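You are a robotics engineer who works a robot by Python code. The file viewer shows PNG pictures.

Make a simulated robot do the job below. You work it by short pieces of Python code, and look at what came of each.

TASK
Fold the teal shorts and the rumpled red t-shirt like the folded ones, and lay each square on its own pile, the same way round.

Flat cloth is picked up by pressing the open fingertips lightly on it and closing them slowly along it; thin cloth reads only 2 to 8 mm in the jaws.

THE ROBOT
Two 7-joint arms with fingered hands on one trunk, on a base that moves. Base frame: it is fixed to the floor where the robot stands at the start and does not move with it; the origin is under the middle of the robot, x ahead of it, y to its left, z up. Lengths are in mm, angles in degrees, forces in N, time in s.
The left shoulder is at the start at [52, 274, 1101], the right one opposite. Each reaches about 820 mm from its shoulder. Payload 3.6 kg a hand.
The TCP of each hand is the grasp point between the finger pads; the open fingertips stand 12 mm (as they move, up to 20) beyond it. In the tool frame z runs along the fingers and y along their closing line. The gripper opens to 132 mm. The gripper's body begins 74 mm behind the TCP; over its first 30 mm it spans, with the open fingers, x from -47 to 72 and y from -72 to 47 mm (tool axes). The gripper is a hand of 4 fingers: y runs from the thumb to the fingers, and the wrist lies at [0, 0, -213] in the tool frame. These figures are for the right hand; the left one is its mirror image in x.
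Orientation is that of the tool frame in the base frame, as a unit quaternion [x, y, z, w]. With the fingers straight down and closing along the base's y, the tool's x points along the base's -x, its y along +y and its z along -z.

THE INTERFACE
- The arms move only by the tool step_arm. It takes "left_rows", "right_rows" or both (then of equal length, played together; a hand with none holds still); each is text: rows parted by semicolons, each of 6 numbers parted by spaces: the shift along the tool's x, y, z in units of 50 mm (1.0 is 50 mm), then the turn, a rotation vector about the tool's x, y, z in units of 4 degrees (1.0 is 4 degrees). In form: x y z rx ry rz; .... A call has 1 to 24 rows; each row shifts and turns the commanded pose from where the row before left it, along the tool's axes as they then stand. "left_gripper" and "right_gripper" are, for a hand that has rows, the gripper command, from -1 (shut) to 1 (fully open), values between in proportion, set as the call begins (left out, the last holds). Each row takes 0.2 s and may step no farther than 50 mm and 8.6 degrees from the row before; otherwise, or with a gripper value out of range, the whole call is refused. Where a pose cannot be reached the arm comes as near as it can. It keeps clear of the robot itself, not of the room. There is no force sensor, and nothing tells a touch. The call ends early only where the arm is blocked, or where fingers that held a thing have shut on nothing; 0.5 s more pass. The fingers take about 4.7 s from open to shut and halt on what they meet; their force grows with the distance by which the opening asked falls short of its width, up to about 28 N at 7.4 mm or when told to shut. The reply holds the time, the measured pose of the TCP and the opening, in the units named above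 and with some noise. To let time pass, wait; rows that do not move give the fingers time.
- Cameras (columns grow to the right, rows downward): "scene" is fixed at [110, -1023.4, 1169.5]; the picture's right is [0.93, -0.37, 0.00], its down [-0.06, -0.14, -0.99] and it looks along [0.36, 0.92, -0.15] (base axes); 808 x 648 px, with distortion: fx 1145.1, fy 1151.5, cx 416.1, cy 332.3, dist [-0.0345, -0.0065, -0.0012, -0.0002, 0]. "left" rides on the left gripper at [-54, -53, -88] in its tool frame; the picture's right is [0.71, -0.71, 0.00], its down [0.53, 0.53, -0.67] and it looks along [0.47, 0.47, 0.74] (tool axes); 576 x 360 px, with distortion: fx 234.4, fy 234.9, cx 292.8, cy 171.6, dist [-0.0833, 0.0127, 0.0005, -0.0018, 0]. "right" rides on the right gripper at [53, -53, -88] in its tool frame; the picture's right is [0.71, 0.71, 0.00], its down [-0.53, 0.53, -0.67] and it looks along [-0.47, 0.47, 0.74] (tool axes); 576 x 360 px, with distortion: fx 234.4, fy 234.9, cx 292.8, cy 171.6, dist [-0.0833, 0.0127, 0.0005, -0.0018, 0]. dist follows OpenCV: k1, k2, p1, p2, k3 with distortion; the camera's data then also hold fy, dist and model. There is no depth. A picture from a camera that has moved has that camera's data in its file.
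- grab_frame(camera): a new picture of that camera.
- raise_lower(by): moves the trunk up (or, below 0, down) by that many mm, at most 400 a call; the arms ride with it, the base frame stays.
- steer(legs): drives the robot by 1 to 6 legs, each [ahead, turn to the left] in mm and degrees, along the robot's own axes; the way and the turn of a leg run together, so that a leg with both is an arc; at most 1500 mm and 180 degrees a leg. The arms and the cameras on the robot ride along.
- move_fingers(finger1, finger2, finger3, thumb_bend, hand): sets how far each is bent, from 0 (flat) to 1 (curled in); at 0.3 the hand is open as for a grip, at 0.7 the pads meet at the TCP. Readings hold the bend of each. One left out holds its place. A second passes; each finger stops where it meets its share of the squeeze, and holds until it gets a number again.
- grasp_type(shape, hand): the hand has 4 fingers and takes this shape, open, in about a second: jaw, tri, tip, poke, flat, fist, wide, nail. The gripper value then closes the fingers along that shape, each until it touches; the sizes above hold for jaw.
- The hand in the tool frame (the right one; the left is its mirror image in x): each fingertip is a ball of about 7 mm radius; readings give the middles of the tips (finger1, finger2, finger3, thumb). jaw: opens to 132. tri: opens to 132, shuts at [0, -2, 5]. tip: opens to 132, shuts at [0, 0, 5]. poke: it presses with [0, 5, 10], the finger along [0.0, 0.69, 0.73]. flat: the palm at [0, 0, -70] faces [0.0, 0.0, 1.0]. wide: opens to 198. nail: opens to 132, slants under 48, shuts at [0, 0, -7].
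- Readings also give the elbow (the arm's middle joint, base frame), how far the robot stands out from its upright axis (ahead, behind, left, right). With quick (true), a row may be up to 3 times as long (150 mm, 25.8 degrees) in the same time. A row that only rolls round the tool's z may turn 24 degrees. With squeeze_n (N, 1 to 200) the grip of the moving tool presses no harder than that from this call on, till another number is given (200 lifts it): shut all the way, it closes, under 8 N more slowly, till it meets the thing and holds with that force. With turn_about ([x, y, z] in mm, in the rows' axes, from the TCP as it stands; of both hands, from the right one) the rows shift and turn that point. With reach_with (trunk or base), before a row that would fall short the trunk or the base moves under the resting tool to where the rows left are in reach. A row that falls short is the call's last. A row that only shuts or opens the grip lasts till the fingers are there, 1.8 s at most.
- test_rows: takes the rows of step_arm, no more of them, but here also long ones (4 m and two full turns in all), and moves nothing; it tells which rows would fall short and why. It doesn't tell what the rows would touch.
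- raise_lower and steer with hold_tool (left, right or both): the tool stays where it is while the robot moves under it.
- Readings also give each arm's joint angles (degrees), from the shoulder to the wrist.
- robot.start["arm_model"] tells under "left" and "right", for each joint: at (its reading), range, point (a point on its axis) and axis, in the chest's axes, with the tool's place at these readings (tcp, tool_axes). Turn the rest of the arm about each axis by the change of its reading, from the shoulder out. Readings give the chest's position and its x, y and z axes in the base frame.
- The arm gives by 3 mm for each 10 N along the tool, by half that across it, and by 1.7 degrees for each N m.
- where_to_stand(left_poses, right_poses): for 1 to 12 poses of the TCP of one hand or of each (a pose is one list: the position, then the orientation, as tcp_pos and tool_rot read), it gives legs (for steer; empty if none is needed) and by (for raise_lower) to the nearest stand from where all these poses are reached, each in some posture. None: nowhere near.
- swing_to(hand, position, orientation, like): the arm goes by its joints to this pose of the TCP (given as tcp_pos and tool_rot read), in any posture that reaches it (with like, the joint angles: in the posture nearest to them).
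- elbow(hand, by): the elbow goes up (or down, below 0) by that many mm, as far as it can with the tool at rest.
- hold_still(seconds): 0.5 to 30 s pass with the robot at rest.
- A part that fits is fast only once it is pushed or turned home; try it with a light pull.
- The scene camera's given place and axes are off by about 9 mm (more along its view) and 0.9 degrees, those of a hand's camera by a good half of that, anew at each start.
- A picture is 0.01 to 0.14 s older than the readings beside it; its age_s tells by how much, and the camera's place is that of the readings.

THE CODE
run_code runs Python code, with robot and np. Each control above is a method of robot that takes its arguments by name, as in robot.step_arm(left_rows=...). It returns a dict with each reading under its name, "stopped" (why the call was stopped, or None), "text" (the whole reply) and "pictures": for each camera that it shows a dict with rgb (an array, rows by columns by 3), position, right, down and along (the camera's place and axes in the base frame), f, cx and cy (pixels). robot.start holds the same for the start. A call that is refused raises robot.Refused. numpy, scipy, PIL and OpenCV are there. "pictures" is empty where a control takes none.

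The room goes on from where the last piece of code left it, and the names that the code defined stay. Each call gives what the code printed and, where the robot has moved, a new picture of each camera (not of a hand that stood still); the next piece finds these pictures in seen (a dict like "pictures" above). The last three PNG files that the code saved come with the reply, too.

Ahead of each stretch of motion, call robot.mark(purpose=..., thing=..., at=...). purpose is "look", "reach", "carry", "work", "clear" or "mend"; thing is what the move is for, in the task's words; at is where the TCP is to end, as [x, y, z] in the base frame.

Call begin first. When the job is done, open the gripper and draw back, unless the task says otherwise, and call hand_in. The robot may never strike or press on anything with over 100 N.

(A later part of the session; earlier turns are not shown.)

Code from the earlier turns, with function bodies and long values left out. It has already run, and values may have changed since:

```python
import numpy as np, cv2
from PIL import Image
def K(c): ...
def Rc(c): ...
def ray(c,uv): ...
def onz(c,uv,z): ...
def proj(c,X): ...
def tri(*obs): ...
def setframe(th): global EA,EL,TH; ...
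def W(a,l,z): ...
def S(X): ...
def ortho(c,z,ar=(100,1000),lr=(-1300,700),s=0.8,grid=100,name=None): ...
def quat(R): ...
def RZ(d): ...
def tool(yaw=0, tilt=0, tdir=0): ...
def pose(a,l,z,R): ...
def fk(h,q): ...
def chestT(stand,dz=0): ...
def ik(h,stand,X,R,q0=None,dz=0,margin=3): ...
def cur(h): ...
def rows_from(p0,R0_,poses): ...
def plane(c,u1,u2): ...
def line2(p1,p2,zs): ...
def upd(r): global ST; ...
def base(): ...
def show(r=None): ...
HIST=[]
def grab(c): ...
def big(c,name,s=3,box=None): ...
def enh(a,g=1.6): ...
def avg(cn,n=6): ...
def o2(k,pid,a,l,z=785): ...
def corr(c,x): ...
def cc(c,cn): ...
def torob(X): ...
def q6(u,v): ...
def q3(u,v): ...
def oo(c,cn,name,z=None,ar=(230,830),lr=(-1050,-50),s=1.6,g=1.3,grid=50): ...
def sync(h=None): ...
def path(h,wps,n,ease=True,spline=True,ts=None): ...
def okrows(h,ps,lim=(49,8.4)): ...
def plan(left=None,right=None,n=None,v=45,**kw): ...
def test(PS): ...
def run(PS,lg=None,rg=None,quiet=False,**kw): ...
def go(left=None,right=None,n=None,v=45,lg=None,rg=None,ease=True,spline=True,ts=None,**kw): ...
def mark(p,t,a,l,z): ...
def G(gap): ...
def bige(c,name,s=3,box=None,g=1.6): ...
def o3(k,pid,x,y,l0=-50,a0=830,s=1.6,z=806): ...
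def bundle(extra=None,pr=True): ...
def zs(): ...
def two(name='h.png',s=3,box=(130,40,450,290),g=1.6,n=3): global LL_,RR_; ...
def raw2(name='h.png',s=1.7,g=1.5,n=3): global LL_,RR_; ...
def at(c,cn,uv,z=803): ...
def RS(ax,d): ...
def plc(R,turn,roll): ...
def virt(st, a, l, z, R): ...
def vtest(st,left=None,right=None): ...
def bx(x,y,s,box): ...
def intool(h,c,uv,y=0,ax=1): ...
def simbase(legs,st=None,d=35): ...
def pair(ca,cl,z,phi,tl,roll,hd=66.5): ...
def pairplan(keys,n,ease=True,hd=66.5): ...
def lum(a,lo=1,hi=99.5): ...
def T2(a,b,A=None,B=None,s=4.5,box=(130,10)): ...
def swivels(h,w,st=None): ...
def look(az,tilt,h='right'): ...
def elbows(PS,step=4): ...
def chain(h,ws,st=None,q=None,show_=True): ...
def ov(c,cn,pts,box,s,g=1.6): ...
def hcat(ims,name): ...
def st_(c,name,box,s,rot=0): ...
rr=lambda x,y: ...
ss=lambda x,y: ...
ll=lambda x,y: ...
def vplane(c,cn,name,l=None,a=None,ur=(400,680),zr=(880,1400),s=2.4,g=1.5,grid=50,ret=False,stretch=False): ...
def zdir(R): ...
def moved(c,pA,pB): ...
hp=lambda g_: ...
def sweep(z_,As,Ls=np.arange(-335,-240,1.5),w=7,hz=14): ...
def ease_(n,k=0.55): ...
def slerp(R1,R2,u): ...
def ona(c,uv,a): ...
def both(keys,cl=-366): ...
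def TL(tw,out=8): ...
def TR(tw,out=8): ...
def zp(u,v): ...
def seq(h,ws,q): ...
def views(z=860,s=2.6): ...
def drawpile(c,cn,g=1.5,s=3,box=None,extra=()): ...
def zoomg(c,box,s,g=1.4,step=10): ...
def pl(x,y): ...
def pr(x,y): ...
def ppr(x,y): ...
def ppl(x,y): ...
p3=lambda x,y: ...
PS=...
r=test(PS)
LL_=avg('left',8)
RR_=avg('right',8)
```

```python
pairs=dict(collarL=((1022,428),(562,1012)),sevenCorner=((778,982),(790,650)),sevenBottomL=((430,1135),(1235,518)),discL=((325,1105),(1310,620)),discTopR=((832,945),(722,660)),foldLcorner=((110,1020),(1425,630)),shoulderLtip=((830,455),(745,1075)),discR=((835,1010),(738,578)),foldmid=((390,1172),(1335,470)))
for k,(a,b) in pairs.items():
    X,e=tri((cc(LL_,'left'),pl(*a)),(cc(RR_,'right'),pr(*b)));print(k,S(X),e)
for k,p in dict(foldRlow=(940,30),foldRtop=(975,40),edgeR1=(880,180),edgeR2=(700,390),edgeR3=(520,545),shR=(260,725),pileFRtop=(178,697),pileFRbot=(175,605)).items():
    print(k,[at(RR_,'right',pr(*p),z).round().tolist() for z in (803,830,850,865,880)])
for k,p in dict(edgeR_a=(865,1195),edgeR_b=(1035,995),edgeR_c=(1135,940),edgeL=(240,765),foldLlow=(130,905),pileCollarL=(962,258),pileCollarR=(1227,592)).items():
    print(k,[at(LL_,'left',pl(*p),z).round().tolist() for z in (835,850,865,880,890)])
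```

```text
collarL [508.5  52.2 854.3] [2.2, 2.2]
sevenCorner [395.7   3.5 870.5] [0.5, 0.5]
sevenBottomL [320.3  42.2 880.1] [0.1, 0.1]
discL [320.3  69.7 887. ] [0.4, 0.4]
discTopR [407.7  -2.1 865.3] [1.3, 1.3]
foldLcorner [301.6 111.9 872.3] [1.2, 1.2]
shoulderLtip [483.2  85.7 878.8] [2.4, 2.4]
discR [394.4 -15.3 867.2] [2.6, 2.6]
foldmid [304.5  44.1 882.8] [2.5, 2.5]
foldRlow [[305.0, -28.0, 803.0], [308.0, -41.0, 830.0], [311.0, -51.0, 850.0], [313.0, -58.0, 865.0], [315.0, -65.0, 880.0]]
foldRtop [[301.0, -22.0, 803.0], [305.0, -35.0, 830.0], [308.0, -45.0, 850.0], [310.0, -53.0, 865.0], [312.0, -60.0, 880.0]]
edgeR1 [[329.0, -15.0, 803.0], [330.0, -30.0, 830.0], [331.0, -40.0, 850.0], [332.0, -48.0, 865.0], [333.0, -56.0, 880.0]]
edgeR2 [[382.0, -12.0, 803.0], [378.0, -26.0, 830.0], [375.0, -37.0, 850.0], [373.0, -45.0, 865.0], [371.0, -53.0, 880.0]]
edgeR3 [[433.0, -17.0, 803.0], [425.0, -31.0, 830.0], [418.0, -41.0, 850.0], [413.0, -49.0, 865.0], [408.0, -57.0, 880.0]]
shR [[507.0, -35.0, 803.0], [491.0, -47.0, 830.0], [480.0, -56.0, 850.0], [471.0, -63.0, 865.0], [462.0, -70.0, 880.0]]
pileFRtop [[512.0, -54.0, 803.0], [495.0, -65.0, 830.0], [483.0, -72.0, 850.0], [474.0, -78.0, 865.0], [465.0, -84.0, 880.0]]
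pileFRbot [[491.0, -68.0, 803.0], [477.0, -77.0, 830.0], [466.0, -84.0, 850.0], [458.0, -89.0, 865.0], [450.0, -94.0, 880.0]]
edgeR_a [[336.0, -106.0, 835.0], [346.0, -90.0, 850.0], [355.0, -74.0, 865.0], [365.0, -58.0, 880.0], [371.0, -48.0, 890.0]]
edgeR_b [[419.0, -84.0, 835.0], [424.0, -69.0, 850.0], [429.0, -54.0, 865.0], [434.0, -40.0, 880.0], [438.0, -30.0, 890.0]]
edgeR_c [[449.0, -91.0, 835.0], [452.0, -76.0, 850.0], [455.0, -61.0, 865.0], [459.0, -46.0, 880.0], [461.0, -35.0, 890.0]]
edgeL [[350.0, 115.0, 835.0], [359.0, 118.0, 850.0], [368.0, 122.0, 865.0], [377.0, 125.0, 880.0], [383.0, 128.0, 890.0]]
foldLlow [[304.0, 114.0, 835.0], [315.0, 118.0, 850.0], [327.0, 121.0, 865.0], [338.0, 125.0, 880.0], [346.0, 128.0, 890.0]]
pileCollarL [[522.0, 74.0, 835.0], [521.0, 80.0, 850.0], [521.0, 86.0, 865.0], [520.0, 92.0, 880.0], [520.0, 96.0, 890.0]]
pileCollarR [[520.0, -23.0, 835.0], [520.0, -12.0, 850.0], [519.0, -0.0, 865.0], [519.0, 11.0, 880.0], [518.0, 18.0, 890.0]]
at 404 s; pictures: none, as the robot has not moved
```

```python
mark('clear','red t-shirt',385,-30,1075)
PS=plan(left=[(425,130,1075,TL(6,7))],right=[(345,-185,1075,TR(0,8))],n=7,v=25)
r=test(PS)
if 'every row' in r['text']:
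    run(PS,lg=1,rg=1)
    views(868)
```

```text
7 every row is in reach
left fingertips at the last pose, as now bent (base frame): [[119.0, 467.0, 1075.0], [185.0, 390.0, 1068.0], [175.0, 411.0, 1110.0], [215.0, 422.0, 1072.0]]
right fingertips at the last pose, as now bent (base frame): [[363.0, 120.0, 1070.0], [388.0, 111.0, 1111.0], [391.0, 150.0, 1070.0], [446.0, 57.0, 1076.0]]
t 405.8 stopped None base [  69.5 -349.3   29.9] chest [303.8, -174.2, 1075.0]
left [ 424.9  129.3 1073.8] z [0.1, -0.12, -0.99] y [-0.99, 0.0, -0.1] gap 131.6 bend [0.05, 0.3, 0.06, 0.3] q [113.2, 57.7, -89.5, 71.2, -59.2, 90.8, 6.8] elb [ 117.3  161.9 1236. ]
right [ 345.5 -185.7 1075.8] z [0.0, 0.14, -0.99] y [0.0, 0.99, 0.14] gap 131.7 bend [0.09, 0.3, 0.06, 0.3] q [107.3, 31.6, -53.6, 107.0, 107.8, -99.8, 43.0] elb [ 516.3 -430.8 1201. ]
left cmd [ 425.  130. 1075.] tips [[-95.6, 0.8, -9.1], [-0.3, 72.5, 5.1], [95.9, -0.3, -9.3], [-0.6, -73.4, 5.2]]
right cmd [ 345. -185. 1075.] tips [[92.1, -0.1, -5.6], [0.5, 71.6, 6.1], [-95.7, 0.4, -9.3], [0.5, -72.8, 5.2]]
at 406 s; pictures: scene, right, left, h.png, h2.png
```

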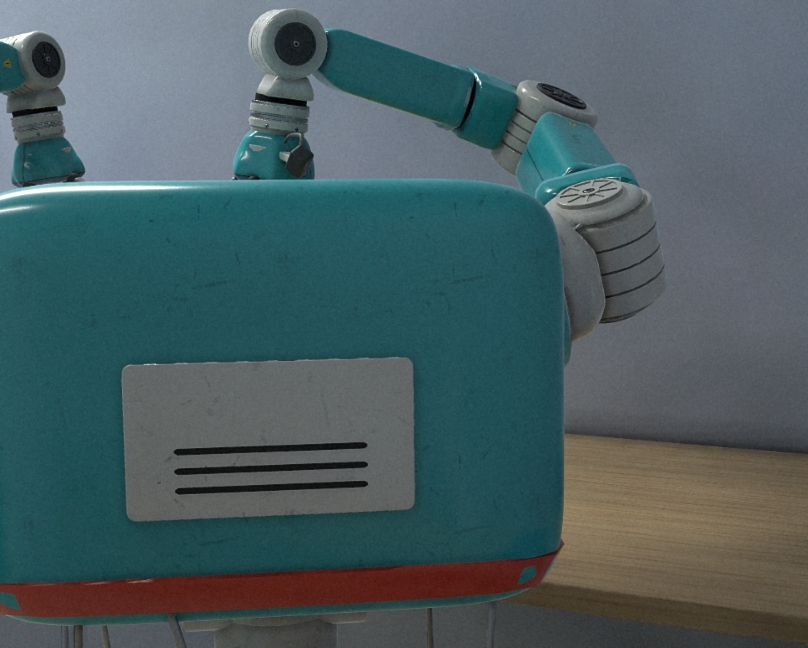

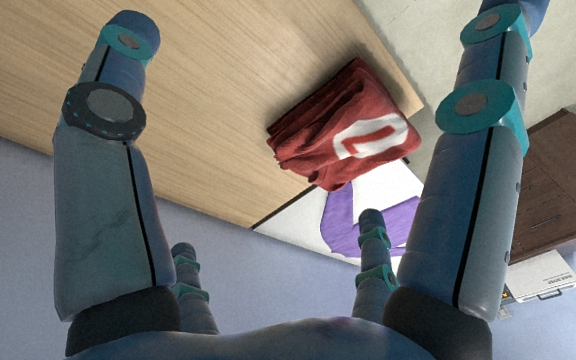

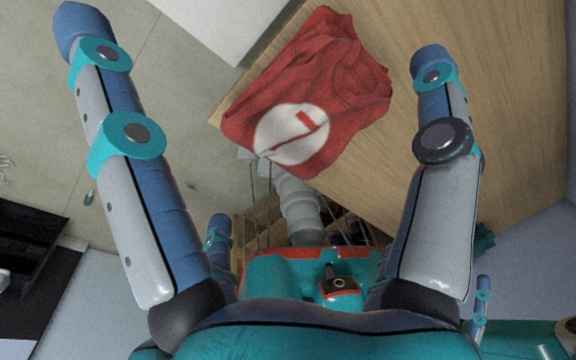

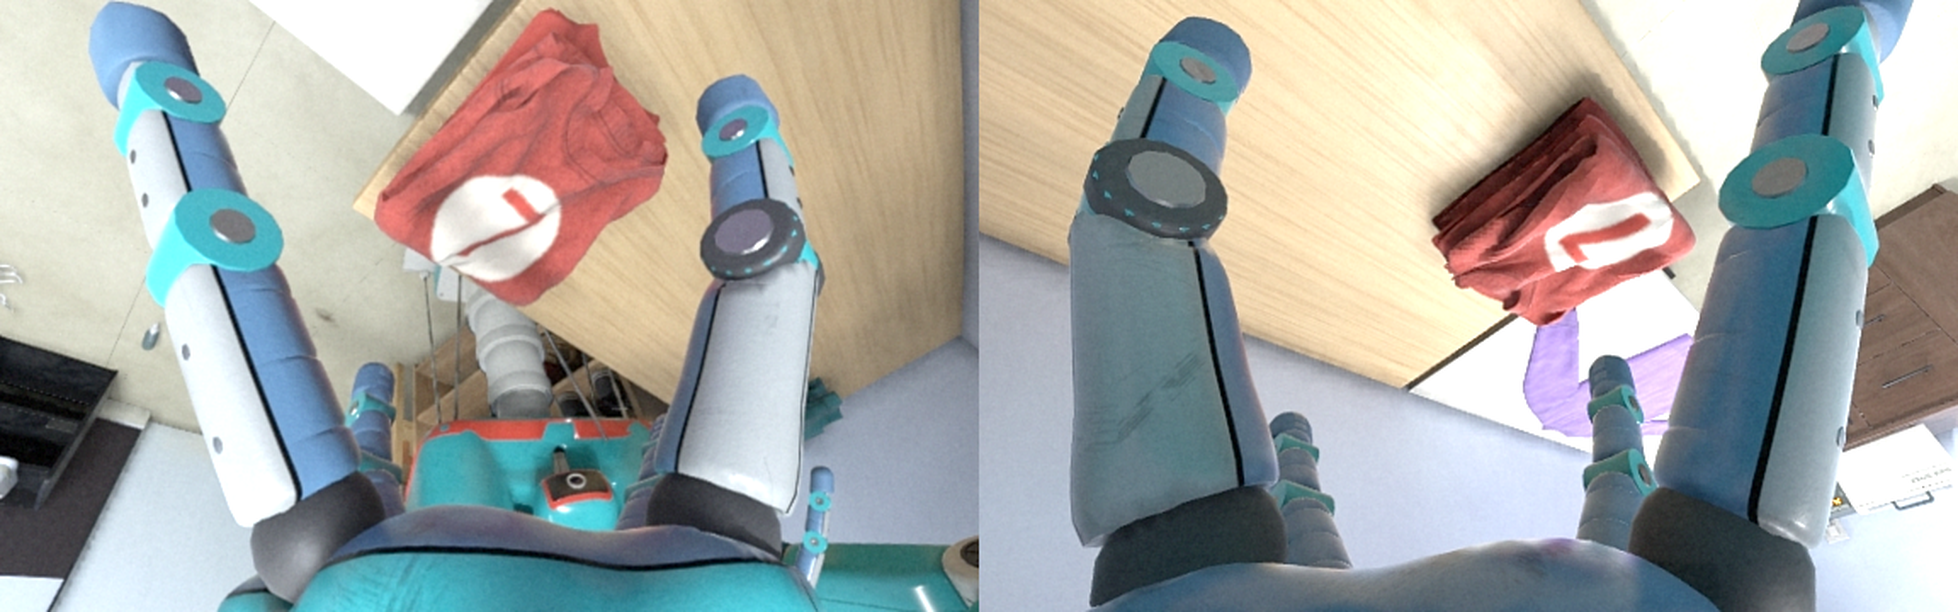

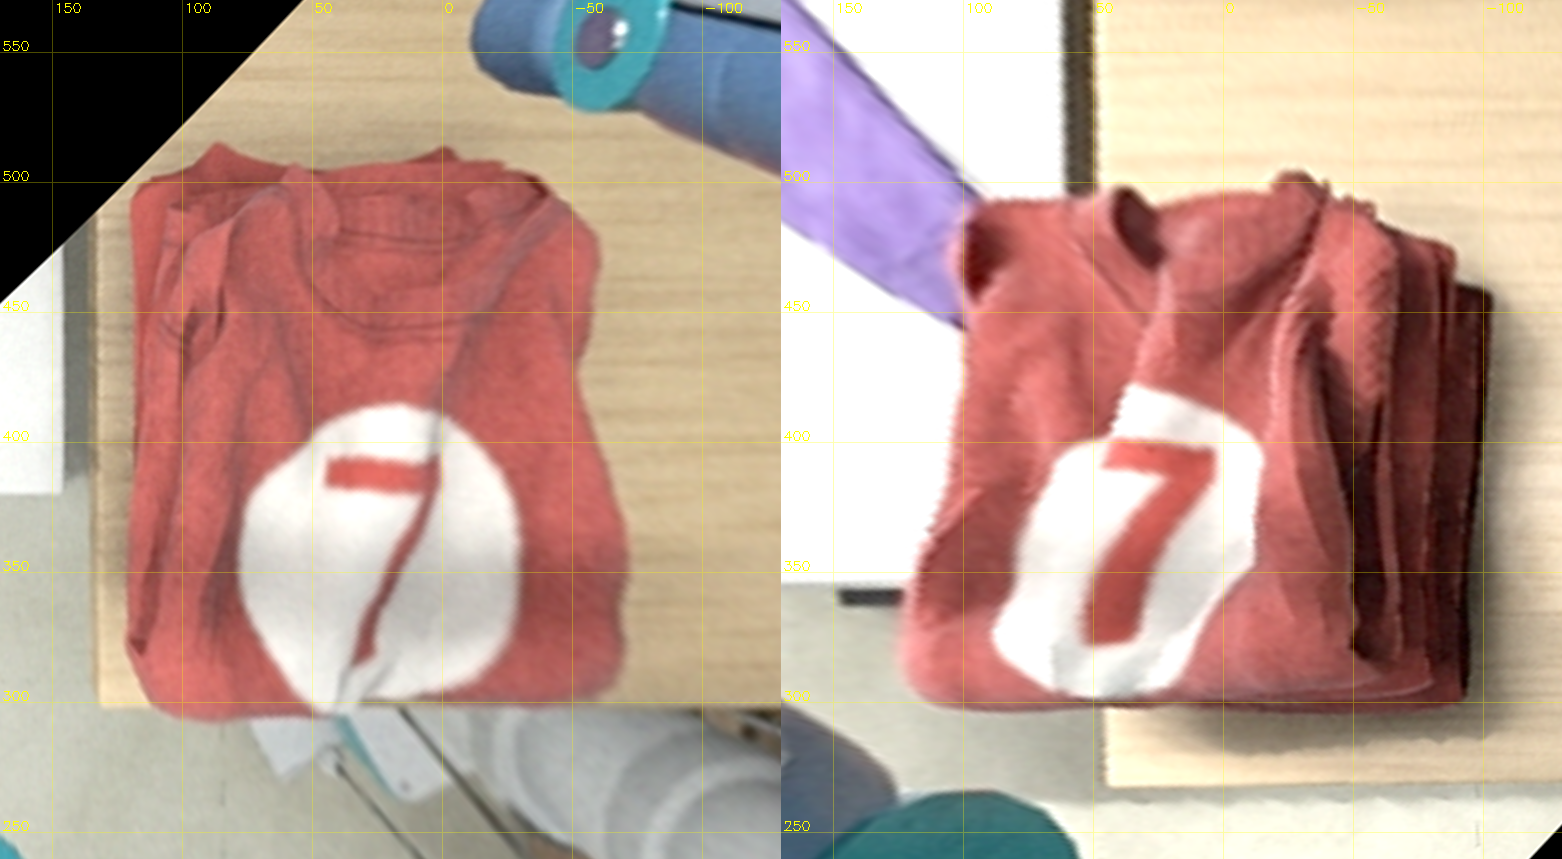

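```python
ims=[]
for cn,c in HIST[::-1]:
    if cn!='left': continue
    uv=proj(cc(c,'left'),np.array([W(410,-895,845)]))[0]
    if 30<uv[0]<546 and 30<uv[1]<330:
        u,v=int(uv[0]),int(uv[1]);a=c['rgb'][max(v-45,0):v+45,max(u-60,0):u+60].astype(int)
        teal=((a[...,1]>a[...,0]+15)&(abs(a[...,1]-a[...,2])<14)).mean()
        if teal>0.07:
            ims.append(Image.fromarray(enh(c['rgb'],1.7)[max(v-45,0):v+45,max(u-60,0):u+60]).resize((600,450),Image.BICUBIC));print(np.round(S(c['position'])),round(teal,2))
    if len(ims)==3: break
hcat(ims,'h1.png')
```

```text
[537. 142. 955.] 0.14
[523. 140. 971.] 0.11
[465. 135. 941.] 0.16
at 406 s; pictures: h1.png
```

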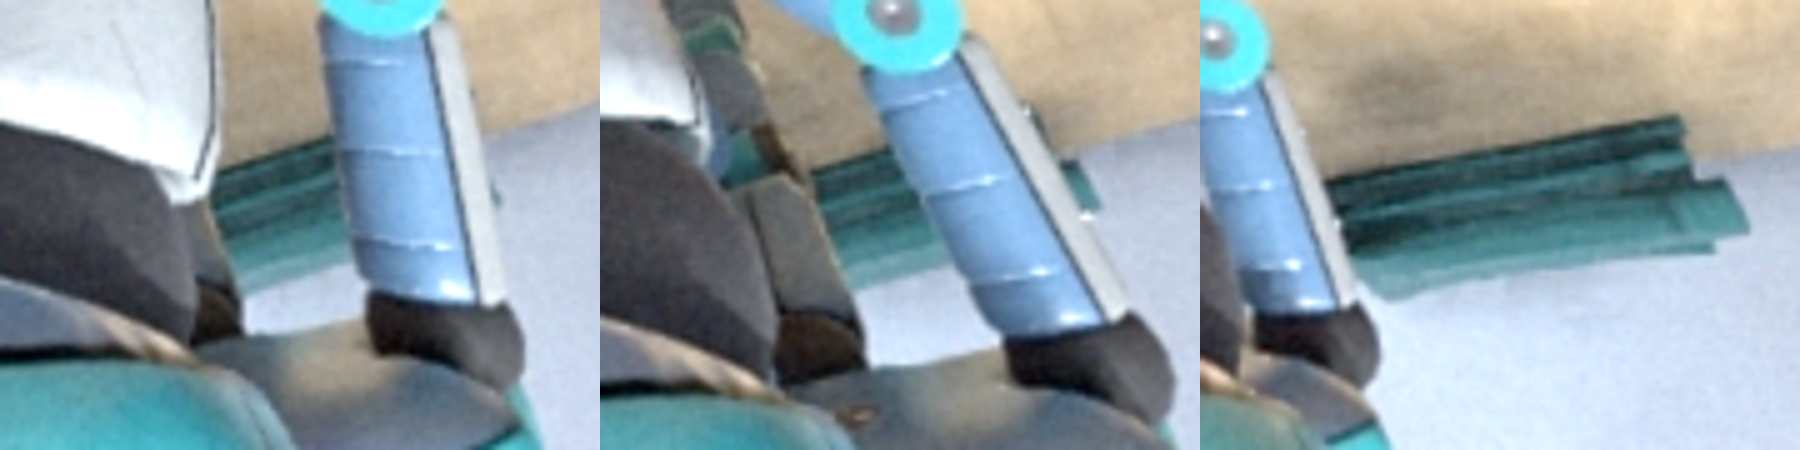

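Request:
hand_in()

```text
Handed in.
```

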